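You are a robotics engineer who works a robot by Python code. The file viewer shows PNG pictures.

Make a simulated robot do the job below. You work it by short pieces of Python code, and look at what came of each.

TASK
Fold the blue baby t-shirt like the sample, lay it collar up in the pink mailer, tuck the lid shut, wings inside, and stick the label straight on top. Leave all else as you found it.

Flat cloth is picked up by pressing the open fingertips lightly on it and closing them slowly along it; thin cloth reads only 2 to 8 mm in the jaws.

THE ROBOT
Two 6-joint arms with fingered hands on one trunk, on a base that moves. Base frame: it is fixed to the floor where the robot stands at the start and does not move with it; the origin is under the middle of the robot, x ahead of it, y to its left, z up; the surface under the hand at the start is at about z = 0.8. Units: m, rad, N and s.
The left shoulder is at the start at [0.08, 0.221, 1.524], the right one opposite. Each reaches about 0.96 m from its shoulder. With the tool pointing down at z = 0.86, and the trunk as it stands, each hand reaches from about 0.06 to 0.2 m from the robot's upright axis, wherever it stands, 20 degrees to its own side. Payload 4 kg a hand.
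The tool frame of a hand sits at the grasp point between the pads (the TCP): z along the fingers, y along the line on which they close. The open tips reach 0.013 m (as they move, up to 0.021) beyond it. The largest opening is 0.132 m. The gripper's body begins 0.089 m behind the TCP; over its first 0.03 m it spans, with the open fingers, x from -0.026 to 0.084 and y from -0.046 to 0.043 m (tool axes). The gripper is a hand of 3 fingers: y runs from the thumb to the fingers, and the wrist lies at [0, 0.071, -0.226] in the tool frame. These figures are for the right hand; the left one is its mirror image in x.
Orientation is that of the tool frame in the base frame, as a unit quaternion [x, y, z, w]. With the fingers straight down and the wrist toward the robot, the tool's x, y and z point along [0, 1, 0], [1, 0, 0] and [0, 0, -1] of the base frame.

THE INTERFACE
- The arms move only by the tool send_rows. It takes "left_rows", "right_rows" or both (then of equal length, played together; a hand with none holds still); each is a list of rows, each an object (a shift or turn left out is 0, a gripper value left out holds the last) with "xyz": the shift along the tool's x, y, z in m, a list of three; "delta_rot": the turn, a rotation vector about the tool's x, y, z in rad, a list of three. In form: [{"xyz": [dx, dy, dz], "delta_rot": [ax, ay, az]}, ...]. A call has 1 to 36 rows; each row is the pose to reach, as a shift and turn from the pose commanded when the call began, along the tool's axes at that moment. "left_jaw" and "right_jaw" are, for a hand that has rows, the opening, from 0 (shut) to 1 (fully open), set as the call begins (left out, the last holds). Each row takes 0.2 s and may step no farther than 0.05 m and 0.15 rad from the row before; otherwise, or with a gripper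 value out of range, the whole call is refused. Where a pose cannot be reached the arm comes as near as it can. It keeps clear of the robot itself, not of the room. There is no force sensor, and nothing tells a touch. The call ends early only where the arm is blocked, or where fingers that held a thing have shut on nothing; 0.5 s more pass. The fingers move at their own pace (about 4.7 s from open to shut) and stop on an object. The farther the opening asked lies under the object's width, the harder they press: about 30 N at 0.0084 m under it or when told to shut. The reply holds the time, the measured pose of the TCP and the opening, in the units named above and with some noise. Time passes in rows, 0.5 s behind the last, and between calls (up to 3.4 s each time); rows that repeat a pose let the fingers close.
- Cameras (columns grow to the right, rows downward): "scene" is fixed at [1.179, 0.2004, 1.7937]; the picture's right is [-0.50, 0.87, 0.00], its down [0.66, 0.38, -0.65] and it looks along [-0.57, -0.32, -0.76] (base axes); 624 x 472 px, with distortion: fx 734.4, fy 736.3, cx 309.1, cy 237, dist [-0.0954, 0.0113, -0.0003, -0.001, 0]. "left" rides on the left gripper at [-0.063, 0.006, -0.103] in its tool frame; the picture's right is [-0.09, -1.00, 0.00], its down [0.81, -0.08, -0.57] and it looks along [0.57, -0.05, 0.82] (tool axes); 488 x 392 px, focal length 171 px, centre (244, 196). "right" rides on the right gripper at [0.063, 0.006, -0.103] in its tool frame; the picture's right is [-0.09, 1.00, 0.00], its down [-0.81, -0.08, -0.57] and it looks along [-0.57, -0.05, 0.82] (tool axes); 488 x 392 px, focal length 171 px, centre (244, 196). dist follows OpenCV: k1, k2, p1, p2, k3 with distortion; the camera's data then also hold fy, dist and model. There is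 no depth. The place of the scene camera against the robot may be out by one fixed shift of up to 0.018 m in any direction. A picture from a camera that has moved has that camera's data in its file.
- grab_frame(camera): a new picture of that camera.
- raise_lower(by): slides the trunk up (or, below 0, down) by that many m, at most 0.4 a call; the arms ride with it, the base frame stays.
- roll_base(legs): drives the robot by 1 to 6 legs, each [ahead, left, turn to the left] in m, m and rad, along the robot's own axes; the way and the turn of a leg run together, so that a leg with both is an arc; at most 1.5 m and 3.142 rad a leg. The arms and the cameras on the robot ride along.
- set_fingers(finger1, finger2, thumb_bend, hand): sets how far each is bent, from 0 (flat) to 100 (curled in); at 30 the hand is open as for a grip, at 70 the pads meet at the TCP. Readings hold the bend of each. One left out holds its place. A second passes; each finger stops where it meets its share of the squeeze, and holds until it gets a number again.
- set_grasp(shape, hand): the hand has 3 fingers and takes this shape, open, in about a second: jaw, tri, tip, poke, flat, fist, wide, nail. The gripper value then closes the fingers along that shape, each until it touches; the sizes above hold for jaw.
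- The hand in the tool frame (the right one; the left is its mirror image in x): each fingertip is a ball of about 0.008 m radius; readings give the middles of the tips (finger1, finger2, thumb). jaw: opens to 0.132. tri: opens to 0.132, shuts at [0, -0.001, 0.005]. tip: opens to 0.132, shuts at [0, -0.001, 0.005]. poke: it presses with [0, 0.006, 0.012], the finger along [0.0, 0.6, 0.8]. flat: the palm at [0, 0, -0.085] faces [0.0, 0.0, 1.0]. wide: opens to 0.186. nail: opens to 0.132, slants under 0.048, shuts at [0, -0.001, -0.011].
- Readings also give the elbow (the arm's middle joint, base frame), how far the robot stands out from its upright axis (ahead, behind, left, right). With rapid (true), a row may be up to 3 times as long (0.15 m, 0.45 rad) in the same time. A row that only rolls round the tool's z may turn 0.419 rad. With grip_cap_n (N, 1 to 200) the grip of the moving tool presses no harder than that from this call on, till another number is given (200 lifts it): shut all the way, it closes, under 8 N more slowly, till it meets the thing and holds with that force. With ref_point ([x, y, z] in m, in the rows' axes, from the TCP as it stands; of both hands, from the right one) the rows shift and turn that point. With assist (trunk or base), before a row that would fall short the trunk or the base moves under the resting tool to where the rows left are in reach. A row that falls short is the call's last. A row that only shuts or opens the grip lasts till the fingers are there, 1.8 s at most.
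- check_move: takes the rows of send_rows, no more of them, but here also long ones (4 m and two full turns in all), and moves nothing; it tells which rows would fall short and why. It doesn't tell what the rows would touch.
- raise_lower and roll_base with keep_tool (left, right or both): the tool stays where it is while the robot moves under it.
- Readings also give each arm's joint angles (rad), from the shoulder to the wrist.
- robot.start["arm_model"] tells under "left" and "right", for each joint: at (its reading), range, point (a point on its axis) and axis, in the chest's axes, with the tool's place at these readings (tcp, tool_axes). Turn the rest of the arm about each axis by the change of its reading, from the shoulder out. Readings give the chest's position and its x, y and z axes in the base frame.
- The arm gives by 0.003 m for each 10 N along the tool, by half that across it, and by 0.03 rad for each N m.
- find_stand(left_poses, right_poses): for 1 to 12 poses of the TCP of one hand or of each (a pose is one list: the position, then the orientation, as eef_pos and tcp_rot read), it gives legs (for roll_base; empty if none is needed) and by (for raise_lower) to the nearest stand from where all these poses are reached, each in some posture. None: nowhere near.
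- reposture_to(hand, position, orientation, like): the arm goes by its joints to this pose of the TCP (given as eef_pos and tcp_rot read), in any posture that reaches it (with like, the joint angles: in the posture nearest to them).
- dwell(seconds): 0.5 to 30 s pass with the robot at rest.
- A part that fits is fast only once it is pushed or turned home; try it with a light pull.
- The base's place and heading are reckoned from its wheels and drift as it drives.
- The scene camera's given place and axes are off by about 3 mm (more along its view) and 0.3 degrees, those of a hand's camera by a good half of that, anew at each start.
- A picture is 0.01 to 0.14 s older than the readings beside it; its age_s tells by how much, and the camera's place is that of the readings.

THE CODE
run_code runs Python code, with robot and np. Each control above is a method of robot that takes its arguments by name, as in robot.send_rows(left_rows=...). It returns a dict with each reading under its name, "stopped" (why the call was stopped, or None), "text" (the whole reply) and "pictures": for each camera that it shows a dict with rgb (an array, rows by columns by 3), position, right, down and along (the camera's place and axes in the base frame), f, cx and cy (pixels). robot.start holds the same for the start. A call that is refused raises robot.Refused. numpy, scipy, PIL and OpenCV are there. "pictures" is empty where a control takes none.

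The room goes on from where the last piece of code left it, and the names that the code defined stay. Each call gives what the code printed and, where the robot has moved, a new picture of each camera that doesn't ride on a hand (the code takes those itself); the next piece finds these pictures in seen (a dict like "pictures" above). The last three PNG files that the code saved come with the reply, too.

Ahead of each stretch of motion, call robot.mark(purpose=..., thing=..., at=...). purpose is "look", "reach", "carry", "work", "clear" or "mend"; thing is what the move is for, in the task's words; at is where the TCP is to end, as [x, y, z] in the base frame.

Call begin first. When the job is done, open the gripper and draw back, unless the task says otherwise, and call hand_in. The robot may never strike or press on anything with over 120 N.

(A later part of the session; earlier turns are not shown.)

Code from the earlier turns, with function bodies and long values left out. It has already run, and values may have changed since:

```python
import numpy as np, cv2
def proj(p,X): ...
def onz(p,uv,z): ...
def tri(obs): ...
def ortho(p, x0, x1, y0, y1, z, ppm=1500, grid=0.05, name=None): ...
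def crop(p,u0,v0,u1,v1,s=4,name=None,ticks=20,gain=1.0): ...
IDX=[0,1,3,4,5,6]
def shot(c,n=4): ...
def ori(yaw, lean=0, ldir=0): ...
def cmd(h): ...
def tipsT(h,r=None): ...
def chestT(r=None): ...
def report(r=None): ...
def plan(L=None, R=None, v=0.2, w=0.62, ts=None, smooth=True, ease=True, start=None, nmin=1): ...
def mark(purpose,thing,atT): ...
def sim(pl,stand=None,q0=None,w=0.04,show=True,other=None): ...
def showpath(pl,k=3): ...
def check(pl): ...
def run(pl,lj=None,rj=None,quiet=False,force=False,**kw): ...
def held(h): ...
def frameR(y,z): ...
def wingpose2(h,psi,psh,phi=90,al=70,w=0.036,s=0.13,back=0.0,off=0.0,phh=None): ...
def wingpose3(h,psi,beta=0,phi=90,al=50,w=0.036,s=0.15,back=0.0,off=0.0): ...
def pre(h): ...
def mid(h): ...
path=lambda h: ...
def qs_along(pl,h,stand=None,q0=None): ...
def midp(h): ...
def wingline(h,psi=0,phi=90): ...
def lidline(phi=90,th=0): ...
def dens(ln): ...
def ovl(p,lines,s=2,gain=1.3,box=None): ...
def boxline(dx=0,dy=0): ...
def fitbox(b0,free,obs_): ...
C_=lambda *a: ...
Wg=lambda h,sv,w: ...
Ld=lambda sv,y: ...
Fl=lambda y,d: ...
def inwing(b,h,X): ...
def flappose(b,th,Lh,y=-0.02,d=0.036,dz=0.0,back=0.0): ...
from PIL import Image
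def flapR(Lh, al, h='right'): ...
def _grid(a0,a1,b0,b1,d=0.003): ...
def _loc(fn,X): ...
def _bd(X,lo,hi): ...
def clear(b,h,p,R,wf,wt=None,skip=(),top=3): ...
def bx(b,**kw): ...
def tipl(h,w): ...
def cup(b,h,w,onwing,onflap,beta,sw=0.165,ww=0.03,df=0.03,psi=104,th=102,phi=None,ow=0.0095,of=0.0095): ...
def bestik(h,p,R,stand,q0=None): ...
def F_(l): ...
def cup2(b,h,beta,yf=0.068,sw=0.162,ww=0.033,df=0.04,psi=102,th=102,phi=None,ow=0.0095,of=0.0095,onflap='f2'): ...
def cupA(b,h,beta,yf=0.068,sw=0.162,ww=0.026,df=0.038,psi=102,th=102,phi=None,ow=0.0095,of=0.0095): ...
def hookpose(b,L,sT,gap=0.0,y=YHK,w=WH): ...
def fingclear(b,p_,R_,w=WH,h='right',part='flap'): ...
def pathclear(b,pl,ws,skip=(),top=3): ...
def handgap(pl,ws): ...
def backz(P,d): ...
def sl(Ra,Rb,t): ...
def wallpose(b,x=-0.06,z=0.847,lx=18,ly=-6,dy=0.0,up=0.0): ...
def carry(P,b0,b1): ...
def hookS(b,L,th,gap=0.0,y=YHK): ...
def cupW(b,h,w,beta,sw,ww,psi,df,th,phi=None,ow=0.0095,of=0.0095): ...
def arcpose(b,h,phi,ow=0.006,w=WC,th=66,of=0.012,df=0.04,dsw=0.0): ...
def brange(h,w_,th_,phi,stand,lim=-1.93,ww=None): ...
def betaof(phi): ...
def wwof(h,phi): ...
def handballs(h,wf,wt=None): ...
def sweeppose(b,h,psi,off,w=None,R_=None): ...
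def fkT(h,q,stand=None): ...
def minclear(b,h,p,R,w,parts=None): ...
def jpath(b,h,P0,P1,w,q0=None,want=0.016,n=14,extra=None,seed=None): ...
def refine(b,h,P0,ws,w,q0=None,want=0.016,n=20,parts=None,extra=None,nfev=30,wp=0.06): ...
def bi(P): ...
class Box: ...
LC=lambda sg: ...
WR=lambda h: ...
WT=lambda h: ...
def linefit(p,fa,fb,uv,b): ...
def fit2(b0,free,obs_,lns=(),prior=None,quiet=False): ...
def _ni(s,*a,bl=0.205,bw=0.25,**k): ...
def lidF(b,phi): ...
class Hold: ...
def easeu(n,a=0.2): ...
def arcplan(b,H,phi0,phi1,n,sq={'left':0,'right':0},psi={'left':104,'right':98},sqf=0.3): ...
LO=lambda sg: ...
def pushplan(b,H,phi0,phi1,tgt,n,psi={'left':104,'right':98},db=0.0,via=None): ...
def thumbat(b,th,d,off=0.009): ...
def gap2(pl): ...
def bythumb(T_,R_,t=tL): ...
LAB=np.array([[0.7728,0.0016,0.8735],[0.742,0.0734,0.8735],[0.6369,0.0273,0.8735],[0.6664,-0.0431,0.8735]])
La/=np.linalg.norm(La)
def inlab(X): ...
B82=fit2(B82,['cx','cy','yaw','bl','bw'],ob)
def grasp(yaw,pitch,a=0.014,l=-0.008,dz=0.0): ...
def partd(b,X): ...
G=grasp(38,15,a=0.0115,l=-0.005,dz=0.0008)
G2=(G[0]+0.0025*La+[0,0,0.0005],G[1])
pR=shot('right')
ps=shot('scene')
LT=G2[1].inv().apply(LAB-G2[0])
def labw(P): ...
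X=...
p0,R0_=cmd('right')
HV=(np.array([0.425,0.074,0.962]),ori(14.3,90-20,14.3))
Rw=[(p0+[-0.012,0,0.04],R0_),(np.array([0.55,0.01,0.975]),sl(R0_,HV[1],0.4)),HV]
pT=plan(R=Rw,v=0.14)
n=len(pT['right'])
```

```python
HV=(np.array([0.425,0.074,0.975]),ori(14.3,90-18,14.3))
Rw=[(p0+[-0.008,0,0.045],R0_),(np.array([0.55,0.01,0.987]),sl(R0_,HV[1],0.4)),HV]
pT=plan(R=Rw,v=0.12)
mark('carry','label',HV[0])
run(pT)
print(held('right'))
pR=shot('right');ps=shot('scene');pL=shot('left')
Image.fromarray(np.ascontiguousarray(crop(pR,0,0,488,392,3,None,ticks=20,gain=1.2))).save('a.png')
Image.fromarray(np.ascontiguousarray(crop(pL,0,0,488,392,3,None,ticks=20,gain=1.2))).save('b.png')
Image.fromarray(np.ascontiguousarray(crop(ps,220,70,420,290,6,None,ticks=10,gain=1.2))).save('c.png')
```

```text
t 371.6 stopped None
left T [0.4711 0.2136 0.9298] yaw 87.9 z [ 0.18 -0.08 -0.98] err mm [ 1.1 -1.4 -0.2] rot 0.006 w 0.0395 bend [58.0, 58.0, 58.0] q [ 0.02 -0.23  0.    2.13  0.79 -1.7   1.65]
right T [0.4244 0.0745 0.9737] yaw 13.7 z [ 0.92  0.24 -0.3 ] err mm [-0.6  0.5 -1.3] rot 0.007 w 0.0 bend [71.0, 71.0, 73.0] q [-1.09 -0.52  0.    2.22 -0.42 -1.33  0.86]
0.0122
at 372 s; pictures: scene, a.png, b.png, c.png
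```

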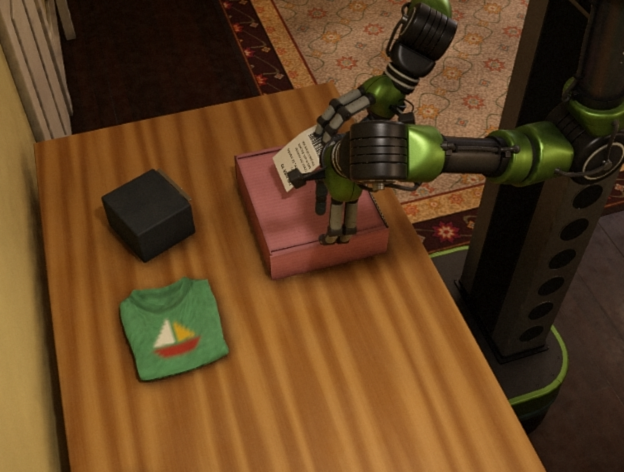

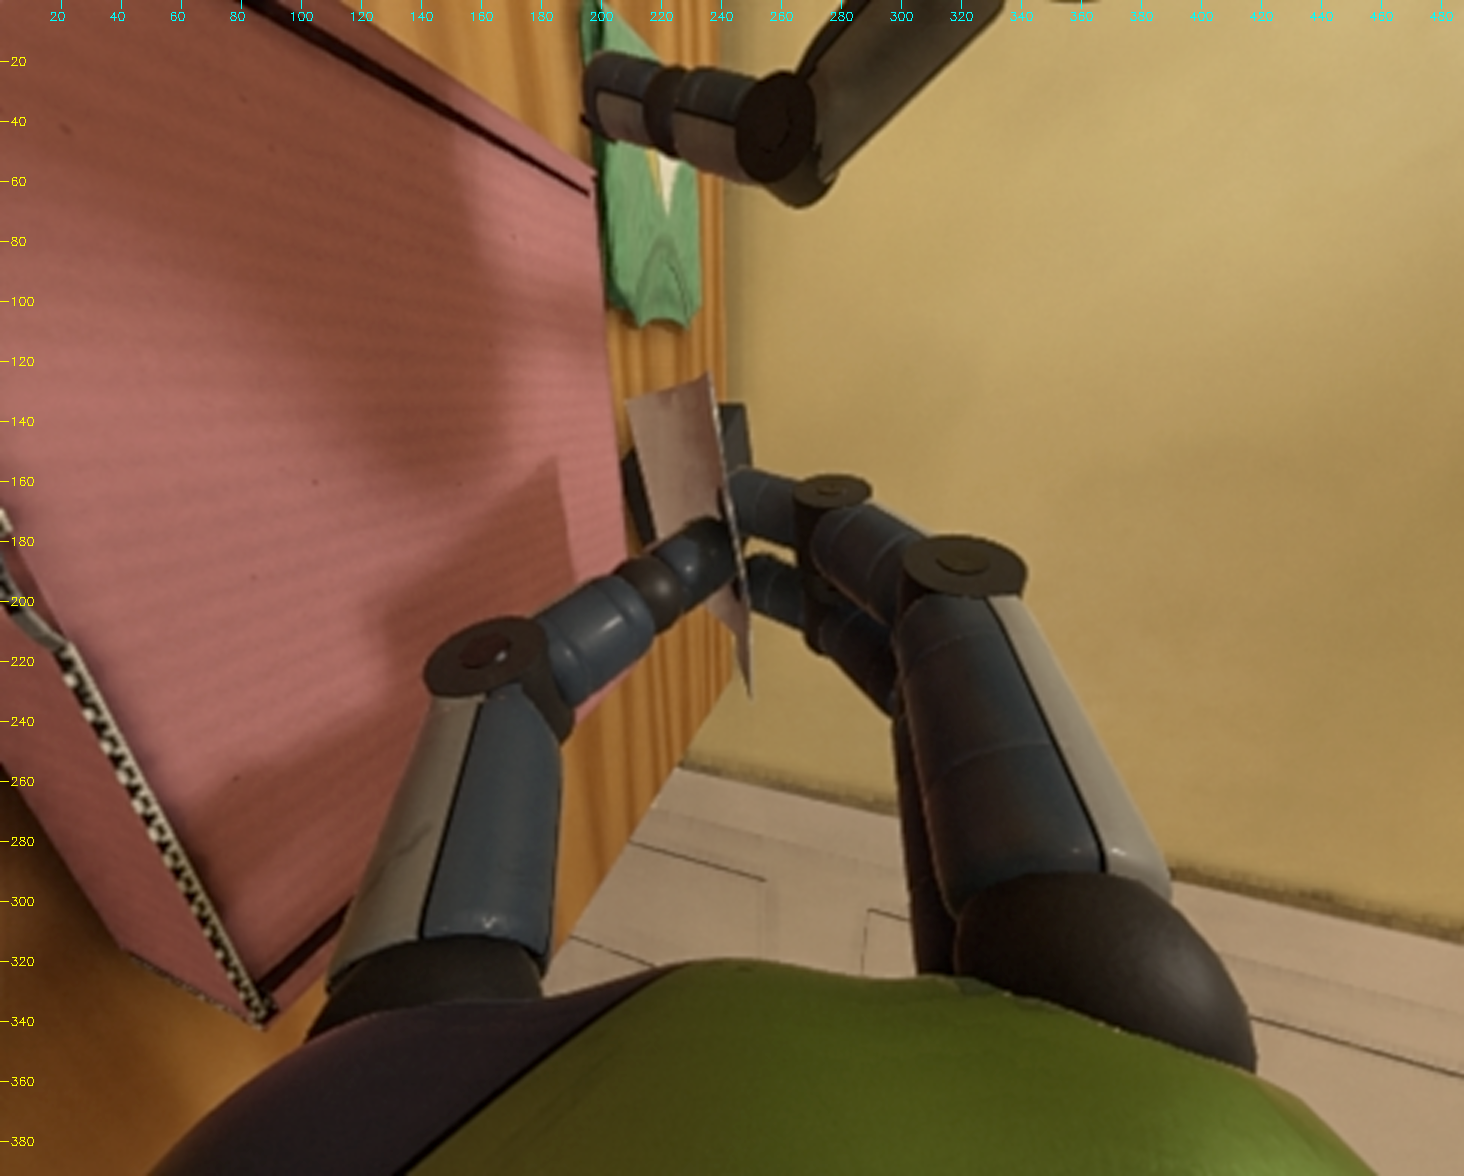

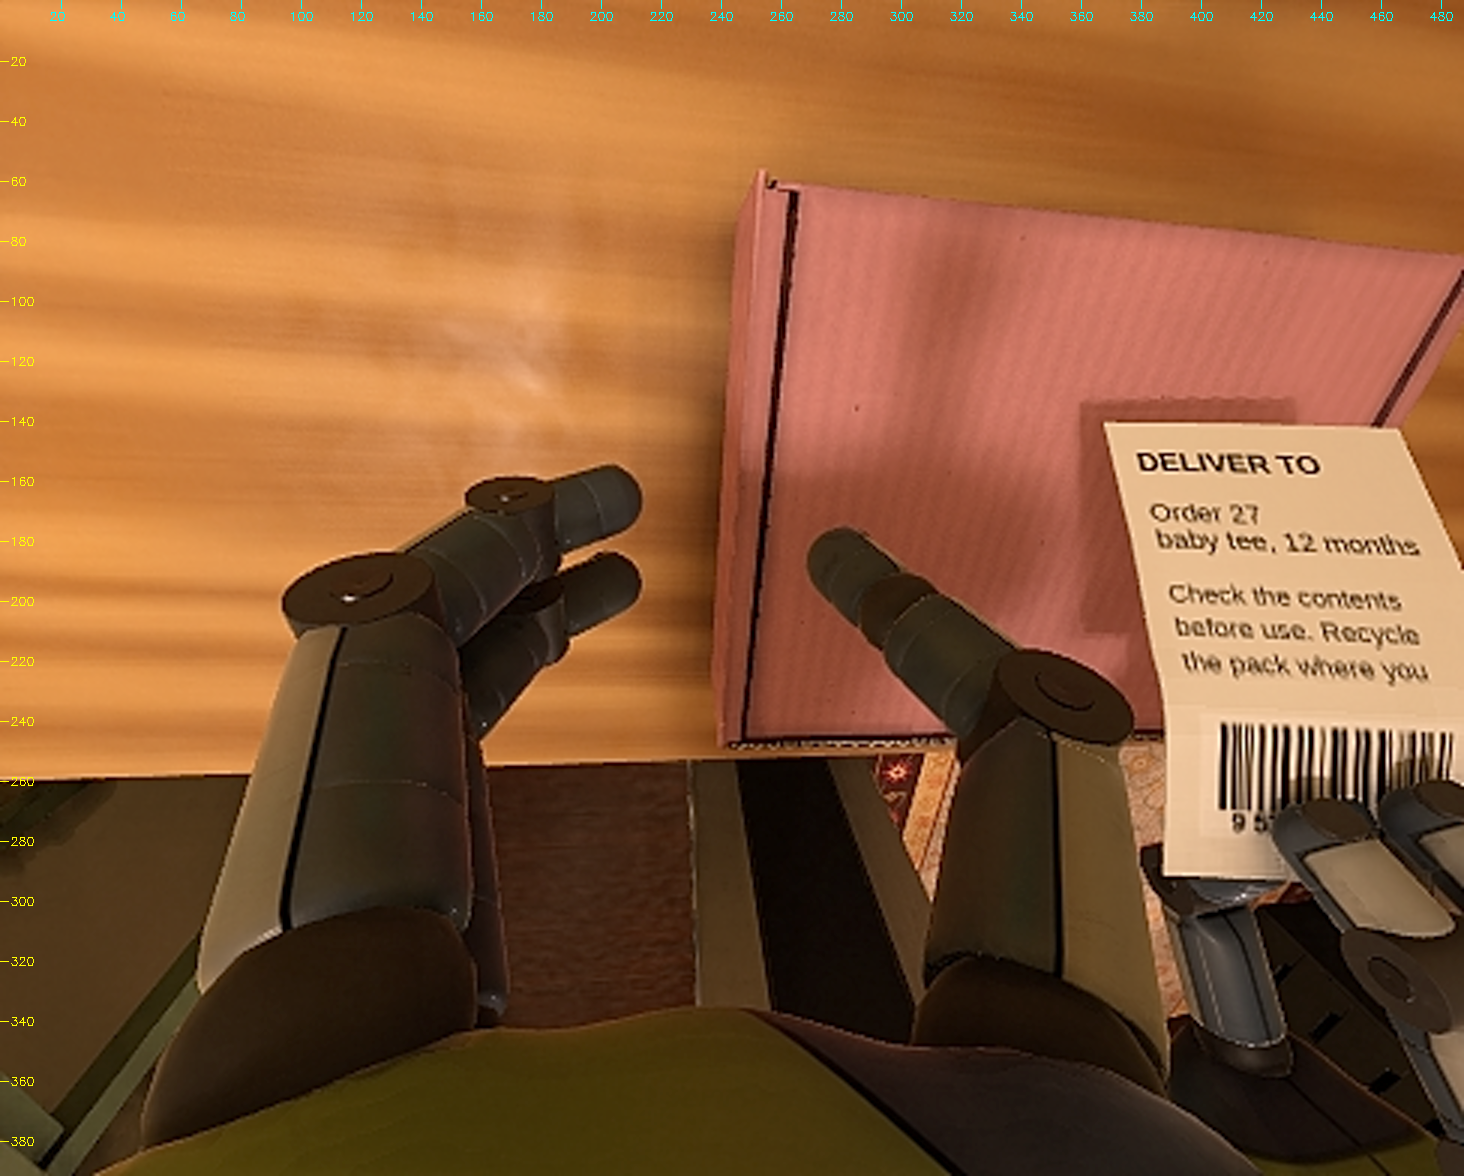

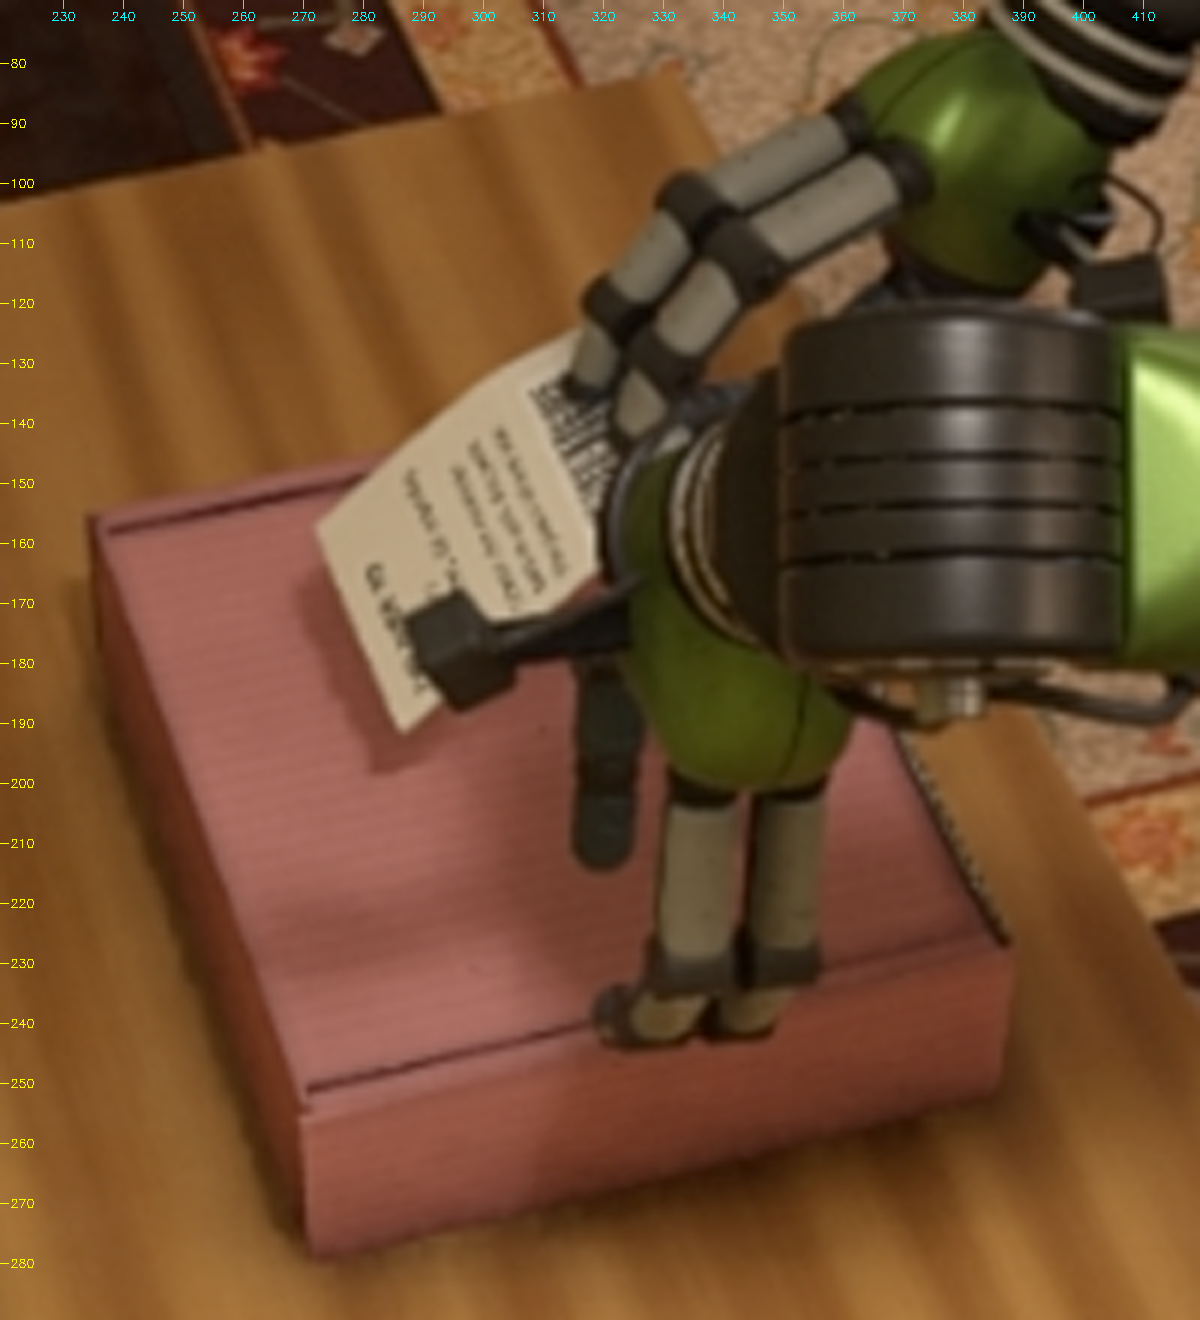

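```python
Image.fromarray(np.ascontiguousarray(crop(pL,350,125,488,305,7,None,ticks=5,gain=1.1))).save('a.png')
FL,e1=tri([(pL,(367.5,140.3)),(ps,(286.7,191.7)),(pR,(208,133.3))]);FR,e2=tri([(pL,(466,142.7)),(ps,(271.7,157))]);NL,e3=tri([(pL,(387.5,291.3)),(pR,(235.7,123.7))])
FL2,e4=tri([(pL,(367.5,140.3)),(ps,(286.7,191.7))])
print(FL,e1,FL2,e4,FR,e2,NL,e3,np.linalg.norm(FL-FR),np.linalg.norm(FL-NL))
for a,b_ in ((FL,FR),(FL2,FR)):
    d=a-b_;print('far edge yaw',np.degrees(np.arctan2(d[1],d[0]))-90,'roll',np.degrees(np.arcsin(d[2]/np.linalg.norm(d))))
print('side yaw',np.degrees(np.arctan2(*(FL-NL)[[1,0]])))
# box edges from the same left picture
cs=[onz(pL,uv,0.8645) for uv in ((264,64),(248,244))];print(cs,np.degrees(np.arctan2(*(cs[0]-cs[1])[[1,0]])))
cs=[onz(pL,uv,0.8645) for uv in ((268,61.3),(480,84.3))];print(cs,np.degrees(np.arctan2(*(cs[0]-cs[1])[[1,0]]))-90)
cs=[onz(ps,uv,0.8645) for uv in ((270.5,251),(387.3,226.5),(234.3,155.5),(269.8,255.5))];print(cs,np.degrees(np.arctan2(*(cs[3]-cs[2])[[1,0]]))-90)
Image.fromarray(ortho(ps,0.33,0.60,-0.07,0.23,0.8645,3000,0.05,None)).save('b.png') if False else None
```

```text
[0.50272115 0.10879169 0.90253744] [0.0006 0.0013 0.0018] [0.50296042 0.11211641 0.90500746] [0.0003 0.0003] [0.50583458 0.03403631 0.9144965 ] [0.0002 0.0002] [0.41267612 0.11478321 0.97249957] [0.0009 0.0009] 0.07576991701614191 0.11418715553552856
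far edge yaw 2.384891961297882 roll -9.081190916522962
far edge yaw 2.1081295532490714 roll -6.924503273358646
side yaw -3.806801527929485
Traceback (most recent call last):
  File "code218", line 9, in <module>
    cs=[onz(pL,uv,0.8645) for uv in ((264,64),(248,244))];print(cs,np.degrees(np.arctan2(*(cs[0]-cs[1])[[1,0]])))
                                                                                          ~~~~~~~~~~~~~^^^^^^^
IndexError: index 1 is out of bounds for axis 0 with size 1
at 372 s; pictures: a.png
```

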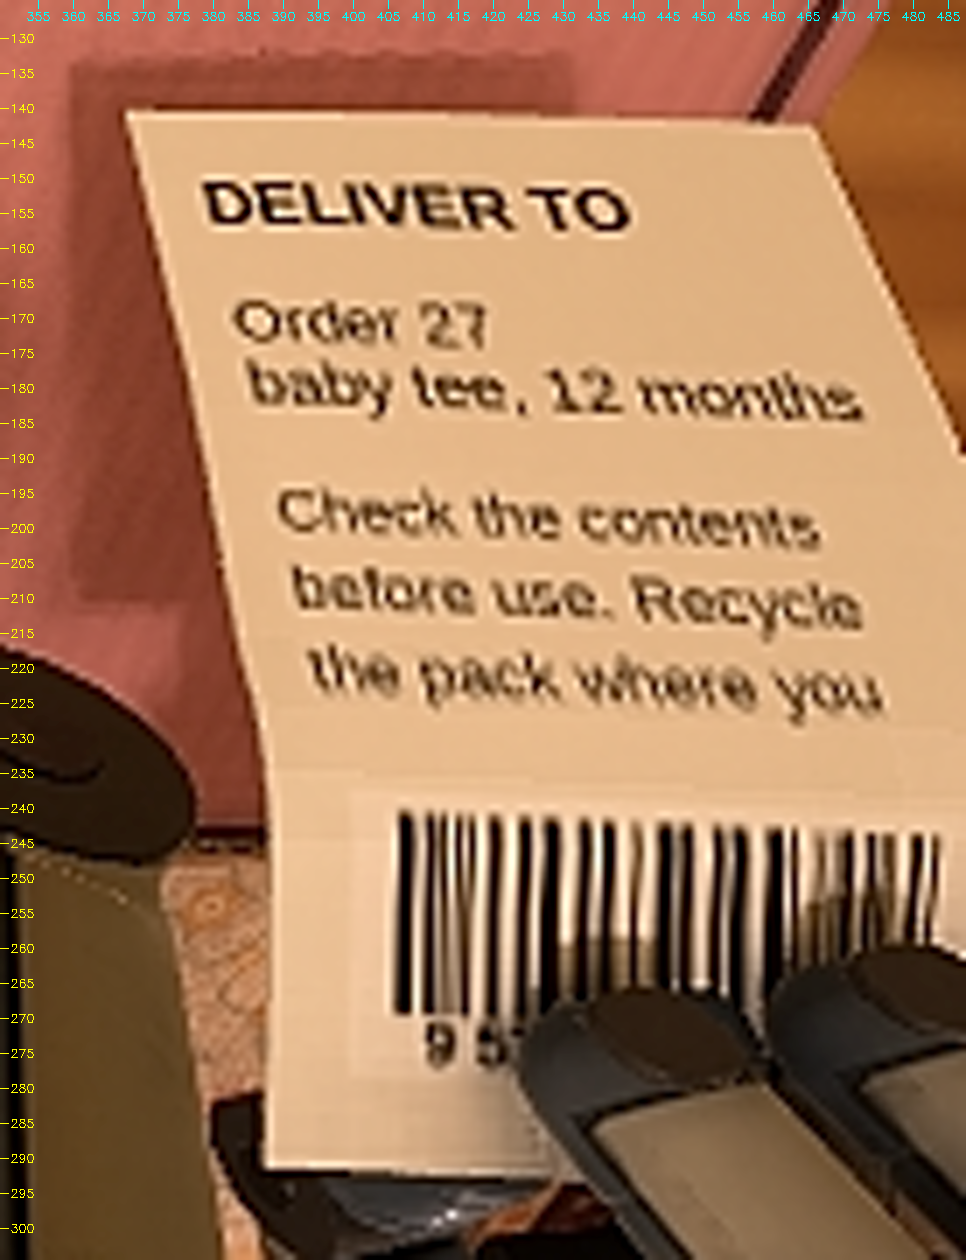

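```python
report()
```

```text
t 371.6 stopped None
left T [0.4711 0.2136 0.9298] yaw 87.9 z [ 0.18 -0.08 -0.98] err mm [ 1.1 -1.4 -0.2] rot 0.006 w 0.0395 bend [58.0, 58.0, 58.0] q [ 0.02 -0.23  0.    2.13  0.79 -1.7   1.65]
right T [0.4244 0.0745 0.9737] yaw 13.7 z [ 0.92  0.24 -0.3 ] err mm [-0.6  0.5 -1.3] rot 0.007 w 0.0 bend [71.0, 71.0, 73.0] q [-1.09 -0.52  0.    2.22 -0.42 -1.33  0.86]
at 372 s; pictures: none, as the robot has not moved
```

```python
pS=shot('scene');pL=shot('left');pR=shot('right')
crop(pS,0,0,624,472,2,'s.png',ticks=40)
crop(pL,0,0,488,392,3,'l.png',ticks=40,gain=1.2)
crop(pR,0,0,488,392,3,'r.png',ticks=40,gain=1.2)
print(tipsT('left'),tipsT('right'))
print(cmd('left'),cmd('right'))
```

```text
[[0.4848806  0.24019382 0.92518419]
 [0.46058449 0.24135663 0.92084747]
 [0.47053986 0.18379364 0.92877478]] [[0.42823338 0.08762703 0.97709285]
 [0.43425354 0.06490596 0.97831378]
 [0.42412162 0.0746361  0.96727709]]
(array([0.47 , 0.215, 0.93 ]), Rotation.from_matrix(array([[-0.98395254,  0.04195631,  0.17342741],
                            [ 0.02718035,  0.99586242, -0.08671371],
                            [-0.17634803, -0.08060835, -0.98102175]]))) (array([0.425, 0.074, 0.975]), Rotation.from_matrix(array([[-2.46999013e-01,  2.99442329e-01,  9.21588726e-01],
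                            [ 9.69015731e-01,  7.63268925e-02,  2.34910021e-01],
                            [ 5.55111512e-17,  9.51056516e-01, -3.09016994e-01]])))
at 372 s; pictures: s.png, l.png, r.png
```

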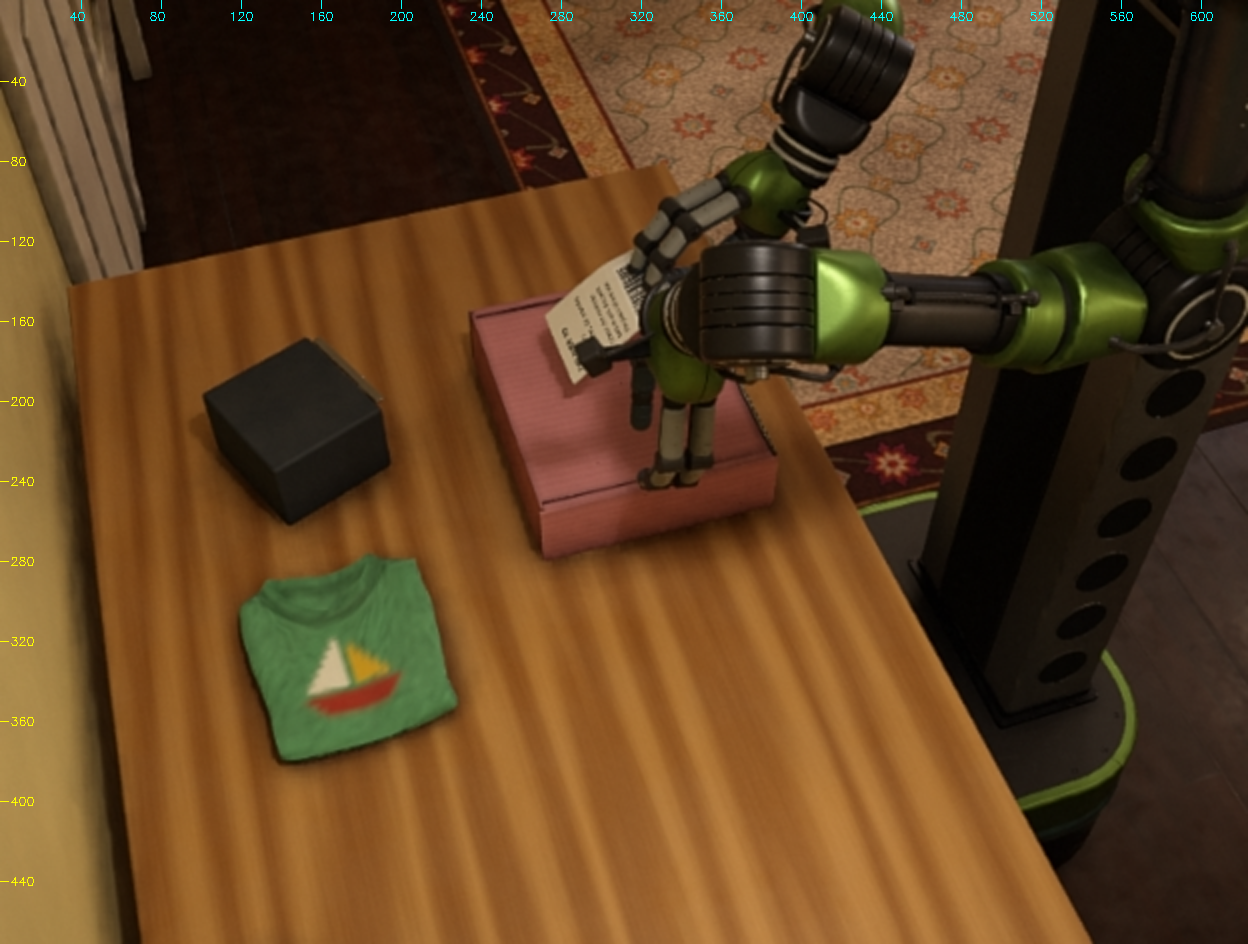

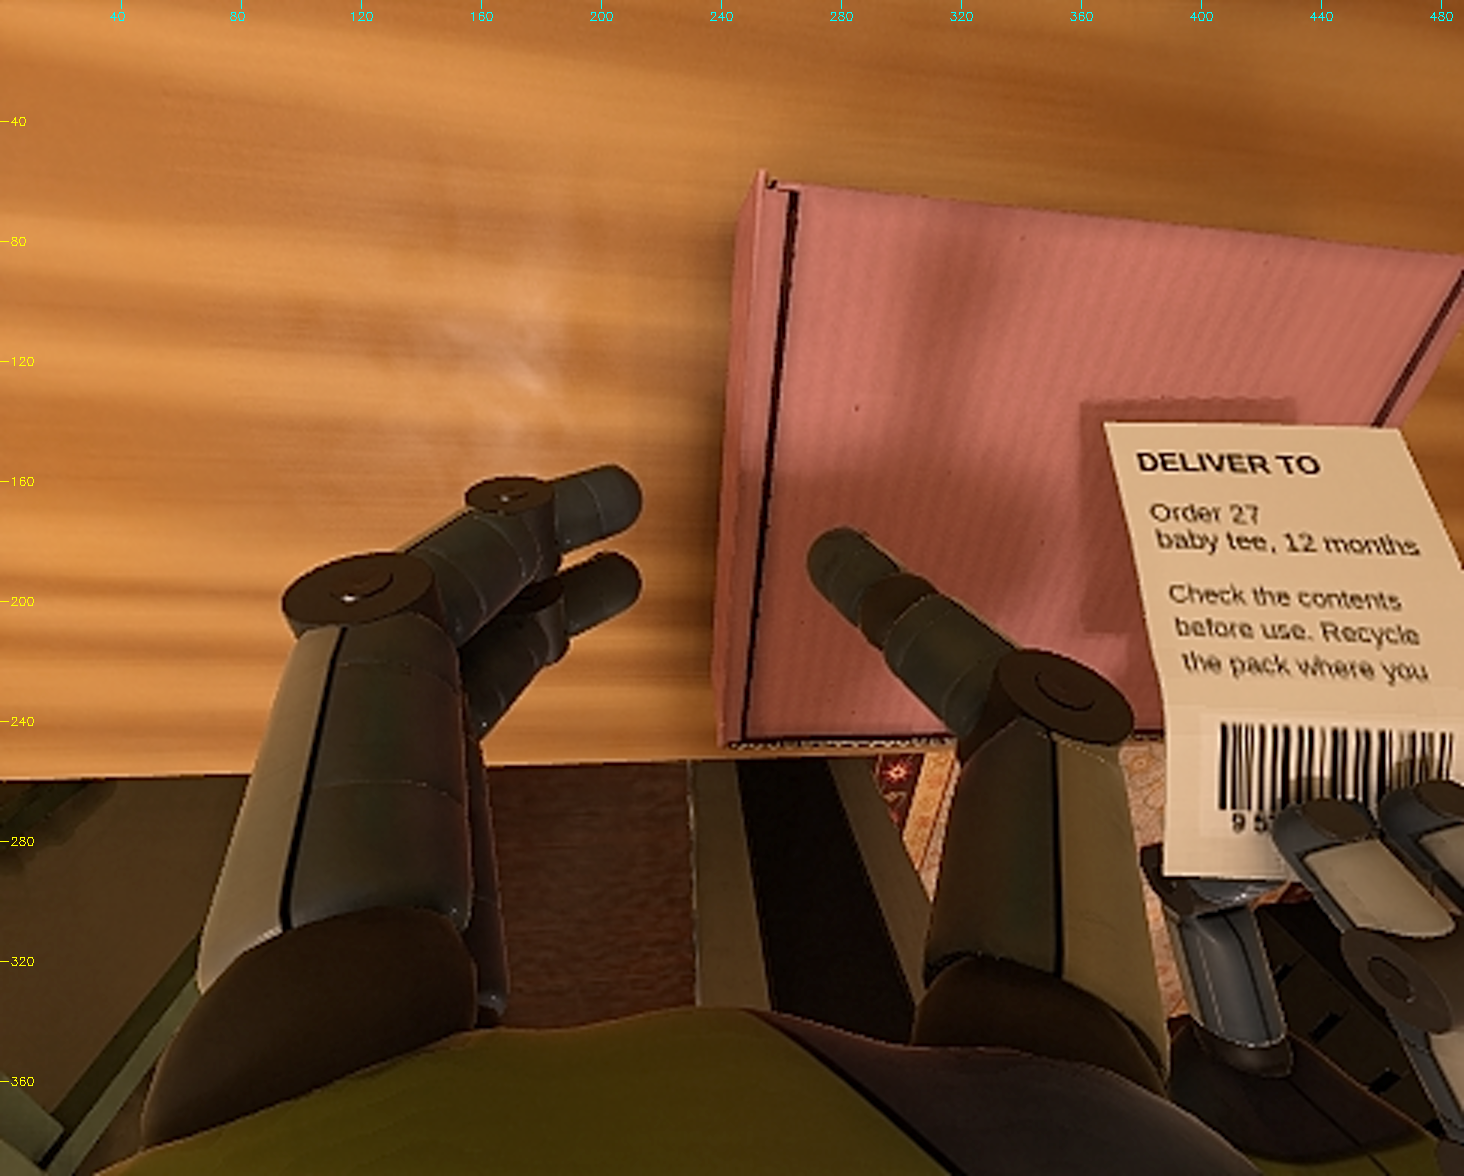

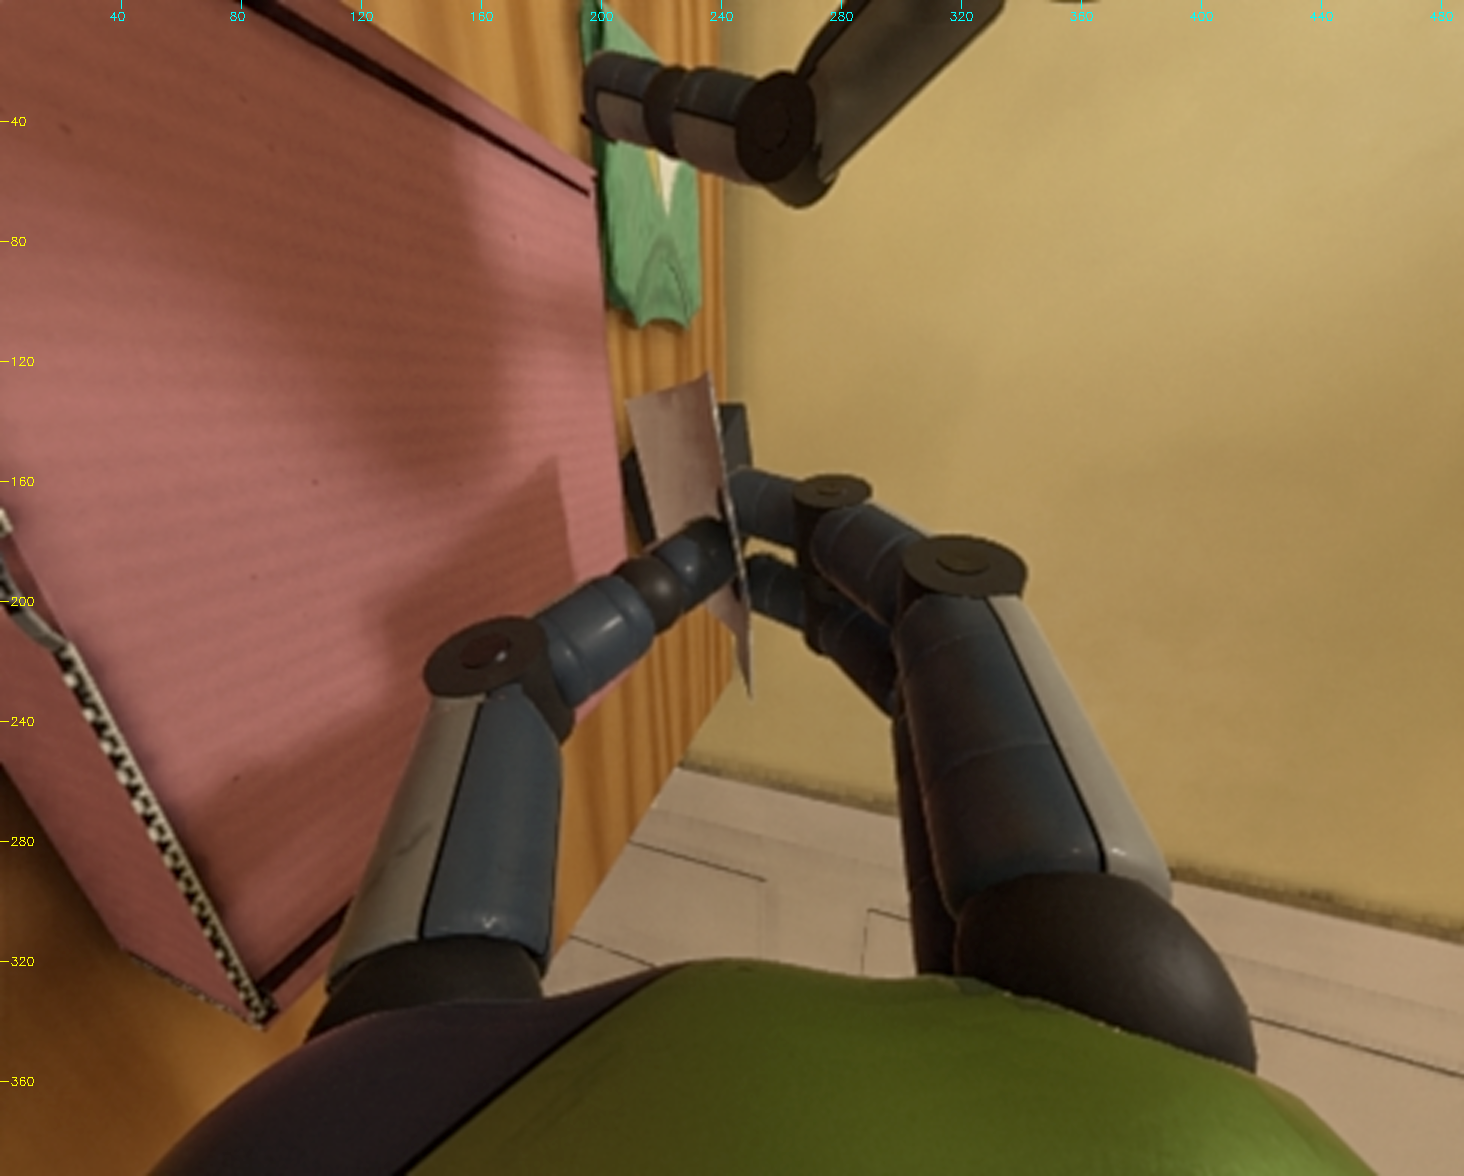

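```python
crop(pS,250,110,340,205,10,'s.png',ticks=10,gain=1.3)
crop(pL,350,120,488,310,6,'l.png',ticks=10,gain=1.2)
crop(pR,190,110,270,245,8,'r.png',ticks=10,gain=1.3)
```

```text
at 372 s; pictures: s.png, l.png, r.png
```

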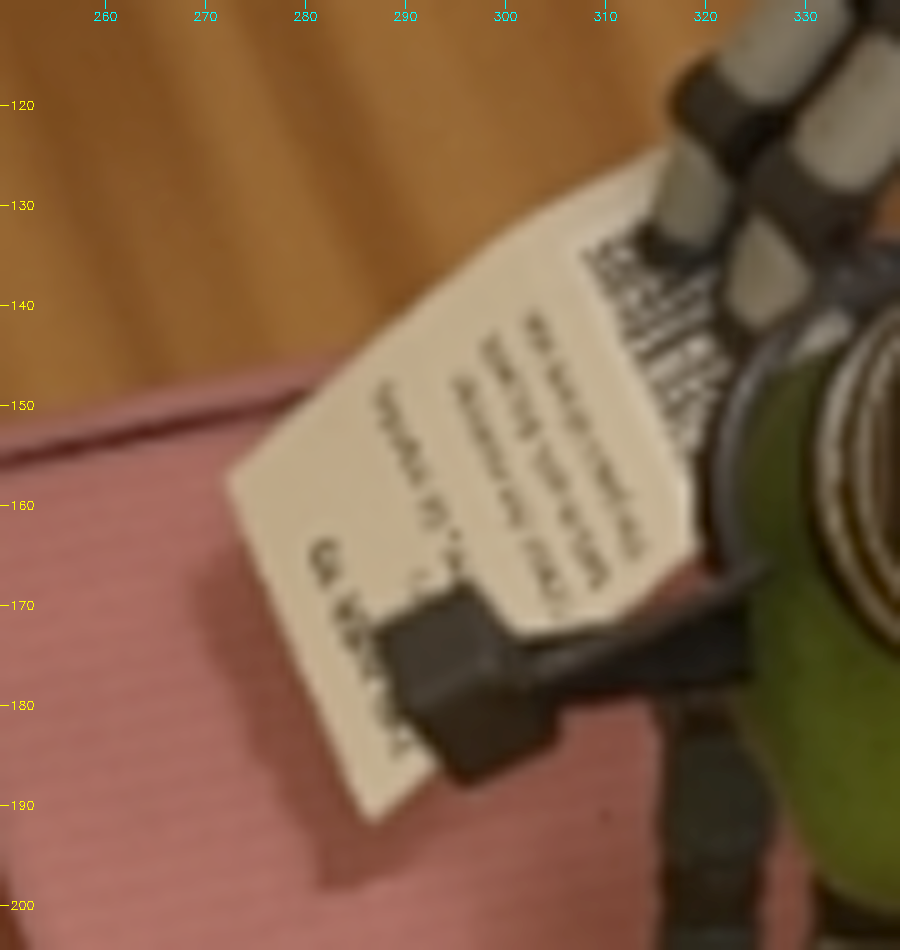

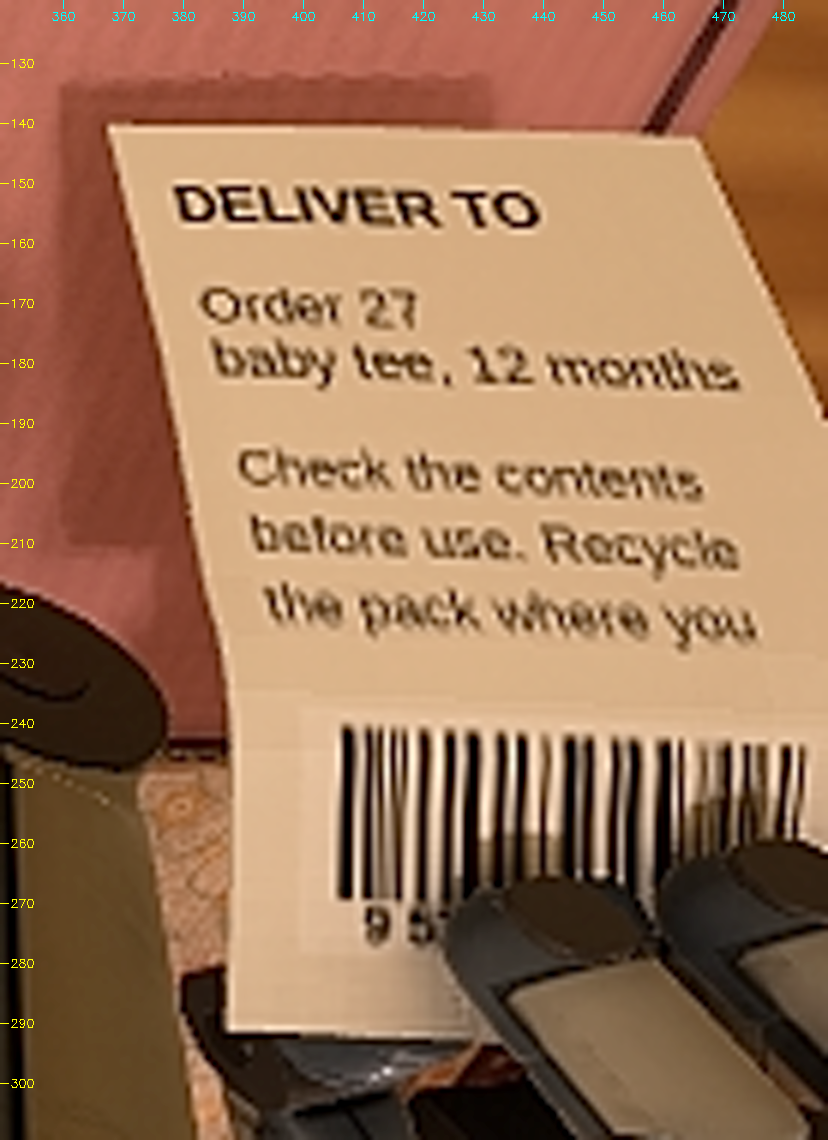

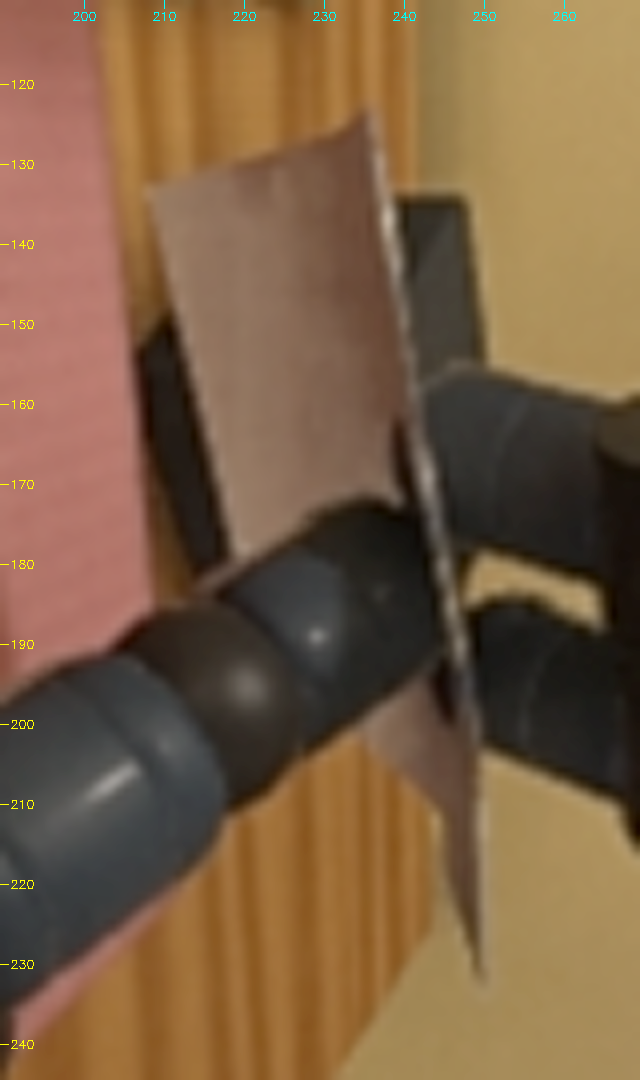

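```python
from scipy.optimize import least_squares
from scipy.spatial.transform import Rotation as Ro
def labpts(x,W=0.076,Ln=0.115):
    # x: origin (centre of near edge), yaw, roll(about long axis), pitch0,pitch1,pitch2 ; width axis a (to the left)
    o=x[:3];yaw,roll=np.radians(x[3:5])
    Rz=Ro.from_euler('z',yaw)*Ro.from_euler('x',roll)
    a=Rz.apply([0,1,0]);pts=[o]
    for k in range(3):
        p=np.radians(x[5+k]);pts.append(pts[-1]+Rz.apply([np.cos(p),0,-np.sin(p)])*Ln/3)
    d={}
    for nm,c in zip('NKJF',pts):
        d[nm+'L']=c+a*W/2;d[nm+'R']=c-a*W/2;d[nm]=c
    d['a']=a
    return d
obs=[(pL,'FL',(367.3,140.2)),(pL,'FR',(465.8,142.4)),(pL,'KL',(387.6,228)),(pL,'NL',(387.2,291.5)),
     (pS,'FL',(286.5,192)),(pS,'FR',(272,157.5)),(pS,'KR',(301,131.5)),
     (pR,'FL',(207.8,132.8)),(pR,'NL',(235.8,123)),(pR,'NR',(250,233))]
def res(x):
    d=labpts(x,x[8],x[9]);r=[]
    for p,n,uv in obs:
        pp=dict(p)
        if p is pS: pp['position']=np.array(p['position'])+x[10:13]
        r+=list(proj(pp,d[n])[0]-uv)
    r+=list(x[10:13]/0.002)+[(x[8]-0.076)/0.002,(x[9]-0.115)/0.002,(x[6]-x[7])/5]
    return np.array(r)
s=least_squares(res,[0.415,0.076,0.975,0,-7,20,45,45,0.076,0.115,0,0,0],x_scale=[.001]*3+[1]*5+[.001]*5)
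print(np.round(s.x,4));print(np.round(res(s.x),1))
LX=s.x.copy();D=labpts(LX,LX[8],LX[9])
for k in D: print(k,np.round(D[k],4))
# box edges in the left picture
for nm,uv in [('far edge',[(266,61),(487,85)]),('left slot',[(264.5,65),(249,245)]),('near edge',[(243,248.5),(318,246.5)])]:
    P=onz(pL,uv,0.865);dd=P[1]-P[0];print(nm,np.round(P,4),np.degrees(np.arctan2(dd[1],dd[0])))
```

```text
[ 4.16500e-01  7.75000e-02  9.76400e-01  1.81300e+00 -7.56600e+00  2.90135e+01  4.27841e+01  4.27841e+01  7.64000e-02  1.12800e-01 -4.00000e-04 -4.00000e-04  7.00000e-04]
[ 1.3 -0.9 -1.7 -0.5  0.1  3.8  1.4 -3.8 -1.  -0.2 -0.6  0.4  1.7 -0.6 -0.4 -1.  -1.4 -1.4  2.5  1.5 -0.2 -0.2  0.4  0.2 -1.1  0. ]
NL [0.4153 0.1154 0.9714]
NR [0.4177 0.0397 0.9815]
N [0.4165 0.0775 0.9764]
KL [0.4483 0.114  0.9533]
KR [0.4507 0.0383 0.9634]
K [0.4495 0.0762 0.9584]
JL [0.476  0.1115 0.928 ]
JR [0.4784 0.0358 0.9381]
J [0.4772 0.0737 0.933 ]
FL [0.5037 0.109  0.9027]
FR [0.5061 0.0333 0.9127]
F [0.5049 0.0712 0.9077]
a [-0.0314  0.9908 -0.1317]
far edge [[ 0.5581  0.1934  0.865 ]
 [ 0.5557 -0.0278  0.865 ]] -90.61535634472125
left slot [[0.5553 0.1944 0.865 ]
 [0.3616 0.1947 0.865 ]] 179.9095862221992
near edge [[0.3559 0.2024 0.865 ]
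 [0.3562 0.0971 0.865 ]] -89.8395206156503
at 372 s; pictures: none, as the robot has not moved
```

```python
def labpts2(x):
    o=x[:3];yaw,roll=np.radians(x[3:5]);W,Ln,k1=x[7],x[8],x[9]
    Rz=Ro.from_euler('z',yaw)*Ro.from_euler('x',roll)
    a=Rz.apply([0,1,0]);pts=[o]
    for p,l in zip(np.radians(x[5:7]),(k1,Ln-k1)):
        pts.append(pts[-1]+Rz.apply([np.cos(p),0,-np.sin(p)])*l)
    d={}
    for nm,c in zip('NKF',pts):
        d[nm+'L']=c+a*W/2;d[nm+'R']=c-a*W/2;d[nm]=c
    d['a']=a
    return d
def res2(x):
    d=labpts2(x);r=[]
    for p,n,uv in obs:
        pp=dict(p)
        if p is pS: pp['position']=np.array(p['position'])+x[10:13]
        r+=list(proj(pp,d[n])[0]-uv)
    r+=list(x[10:13]/0.002)+[(x[7]-0.076)/0.002,(x[8]-0.115)/0.003]
    return np.array(r)
s=least_squares(res2,[0.415,0.076,0.975,0,-7,20,45,0.076,0.115,0.038,0,0,0],x_scale=[.001]*3+[1]*4+[.001]*6)
print(np.round(s.x,4));print(np.round(res2(s.x),1))
LX=s.x.copy();D=labpts2(LX)
for k in D: print(k,np.round(D[k],4))
p0,R0=cmd('right')
Rlev=Ro.from_euler('z',-0.4,degrees=True)*(Ro.from_euler('z',LX[3],degrees=True)*Ro.from_euler('x',LX[4],degrees=True)).inv()
print('turn',np.degrees(Rlev.as_rotvec()))
offs={k:Rlev.apply(D[k]-p0) for k in ('N','K','F','FL','FR')}
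for k in offs: print(k,np.round(offs[k],4))
def Rpl(dp): return Ro.from_euler('y',dp,degrees=True)*Rlev*R0
for dp in (0,8,12,16):
    Rr=Rpl(dp);print(dp,np.round(Rr.as_matrix()[:,2],3))
    for h in (0.034,0.038,0.042):
        print('  ',h,[clear(B82,'right',np.array([0.428,0.079,0.865+h]),Rr,w,top=2) for w in (0.0,0.016)])
```

```text
[ 4.14700e-01  7.79000e-02  9.76800e-01  2.31330e+00 -7.55420e+00  2.77755e+01  4.29871e+01  7.54000e-02  1.13400e-01  4.24000e-02 -0.00000e+00 -4.00000e-04  2.00000e-04]
[ 1.6  0.2 -1.5 -0.3  0.2 -0.   1.  -1.  -0.3 -0.9 -0.1  0.2  0.4  0.5  0.4 -1.7 -2.  -1.2  2.4  1.7 -0.  -0.2  0.1 -0.3 -0.5]
NL [0.4132 0.1152 0.9719]
NR [0.4162 0.0405 0.9818]
N [0.4147 0.0779 0.9768]
KL [0.4508 0.1141 0.9523]
KR [0.4538 0.0395 0.9622]
K [0.4523 0.0768 0.9573]
FL [0.503  0.1098 0.9043]
FR [0.506  0.0352 0.9142]
F [0.5045 0.0725 0.9092]
a [-0.04    0.9905 -0.1315]
turn [ 7.55383445  0.12613693 -2.70938557]
N [-0.0101  0.0041  0.0024]
K [ 0.0274  0.0038 -0.0174]
F [ 0.0794  0.0034 -0.0658]
FL [ 0.0797  0.0411 -0.0658]
FR [ 0.0791 -0.0342 -0.0658]
0 [ 0.932  0.23  -0.28 ]
   0.034 [[('thm-lid', np.float64(-7.2)), ('thp-lid', np.float64(-2.6))], [('thm-lid', np.float64(-9.9)), ('thp-lid', np.float64(-4.9))]]
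   0.038 [[('thm-lid', np.float64(-3.2)), ('thp-lid', np.float64(1.4))], [('thm-lid', np.float64(-6.0)), ('thp-lid', np.float64(-1.0))]]
   0.042 [[('thm-lid', np.float64(0.8)), ('thp-lid', np.float64(5.4))], [('thm-lid', np.float64(-2.1)), ('thp-lid', np.float64(3.0))]]
8 [ 0.884  0.23  -0.407]
   0.034 [[('thm-lid', np.float64(0.8)), ('thm-flap', np.float64(4.0))], [('thm-lid', np.float64(-1.9)), ('thd-lid', np.float64(-1.1))]]
   0.038 [[('thm-lid', np.float64(4.8)), ('thm-flap', np.float64(7.4))], [('thm-lid', np.float64(2.1)), ('thd-lid', np.float64(2.8))]]
   0.042 [[('thm-lid', np.float64(8.8)), ('thm-flap', np.float64(11.0))], [('thm-lid', np.float64(6.1)), ('thd-lid', np.float64(6.8))]]
12 [ 0.853  0.23  -0.468]
   0.034 [[('thm-lid', np.float64(5.0)), ('thd-lid', np.float64(5.9))], [('thd-lid', np.float64(0.8)), ('thm-lid', np.float64(1.2))]]
   0.038 [[('thm-lid', np.float64(9.0)), ('thd-lid', np.float64(9.9))], [('thd-lid', np.float64(4.8)), ('thm-lid', np.float64(5.1))]]
   0.042 [[('thm-lid', np.float64(13.0)), ('thd-lid', np.float64(13.9))], [('thd-lid', np.float64(8.7)), ('thm-lid', np.float64(9.1))]]
16 [ 0.819  0.23  -0.526]
   0.034 [[('thd-lid', np.float64(7.8)), ('thm-lid', np.float64(8.2))], [('thd-lid', np.float64(2.9)), ('thm-lid', np.float64(3.8))]]
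   0.038 [[('thd-lid', np.float64(11.8)), ('thm-lid', np.float64(12.1))], [('thd-lid', np.float64(6.9)), ('thm-lid', np.float64(7.8))]]
   0.042 [[('thd-lid', np.float64(15.8)), ('thm-lid', np.float64(16.1))], [('thd-lid', np.float64(10.8)), ('thm-lid', np.float64(11.8))]]
at 372 s; pictures: none, as the robot has not moved
```

```python
P1=np.array([0.515,0.0792,0.865+0.009])-offs['F']
pl=plan(R=[(P1,Rpl(0))],v=0.06,w=0.3)
showpath(pl) if False else None
print(len(pl['right']),P1)
sim(pl)
print(handgap(pl,{'left':0.04,'right':0.0}) if False else '')
mark('carry','label',P1)
run(pl)
pS=shot('scene');pL=shot('left');pR=shot('right')
crop(pS,230,120,350,240,8,'s.png',ticks=10,gain=1.3)
crop(pL,230,50,488,310,5,'l.png',ticks=10,gain=1.2)
crop(pR,130,80,290,260,6,'r.png',ticks=10,gain=1.3)
```

```text
5 [0.43560253 0.07576069 0.93981888]
rows 5 {'right-box': (0.029, (4, 'thp'))}
  right ikerr 0.0000 min [-1.05 -0.51  2.11 -0.4  -1.31  0.84] max [-1.01 -0.51  2.21 -0.36 -1.11  0.92] end [-1.01 -0.51  2.11 -0.36 -1.11  0.92] maxstep 0.05

t 373.0 stopped None
left T [0.4711 0.2135 0.9299] yaw 87.9 z [ 0.18 -0.08 -0.98] err mm [ 1.1 -1.5 -0.1] rot 0.006 w 0.0395 bend [58.0, 58.0, 58.0] q [ 0.02 -0.23  0.    2.13  0.79 -1.71  1.65]
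right T [0.4348 0.0766 0.9386] yaw -12.5 z [ 0.93  0.23 -0.28] err mm [-0.8  0.8 -1.2] rot 0.004 w 0.0 bend [71.0, 71.0, 72.0] q [-1.03 -0.52  0.    2.11 -0.38 -1.11  0.95]
at 373 s; pictures: scene, s.png, l.png, r.png
```

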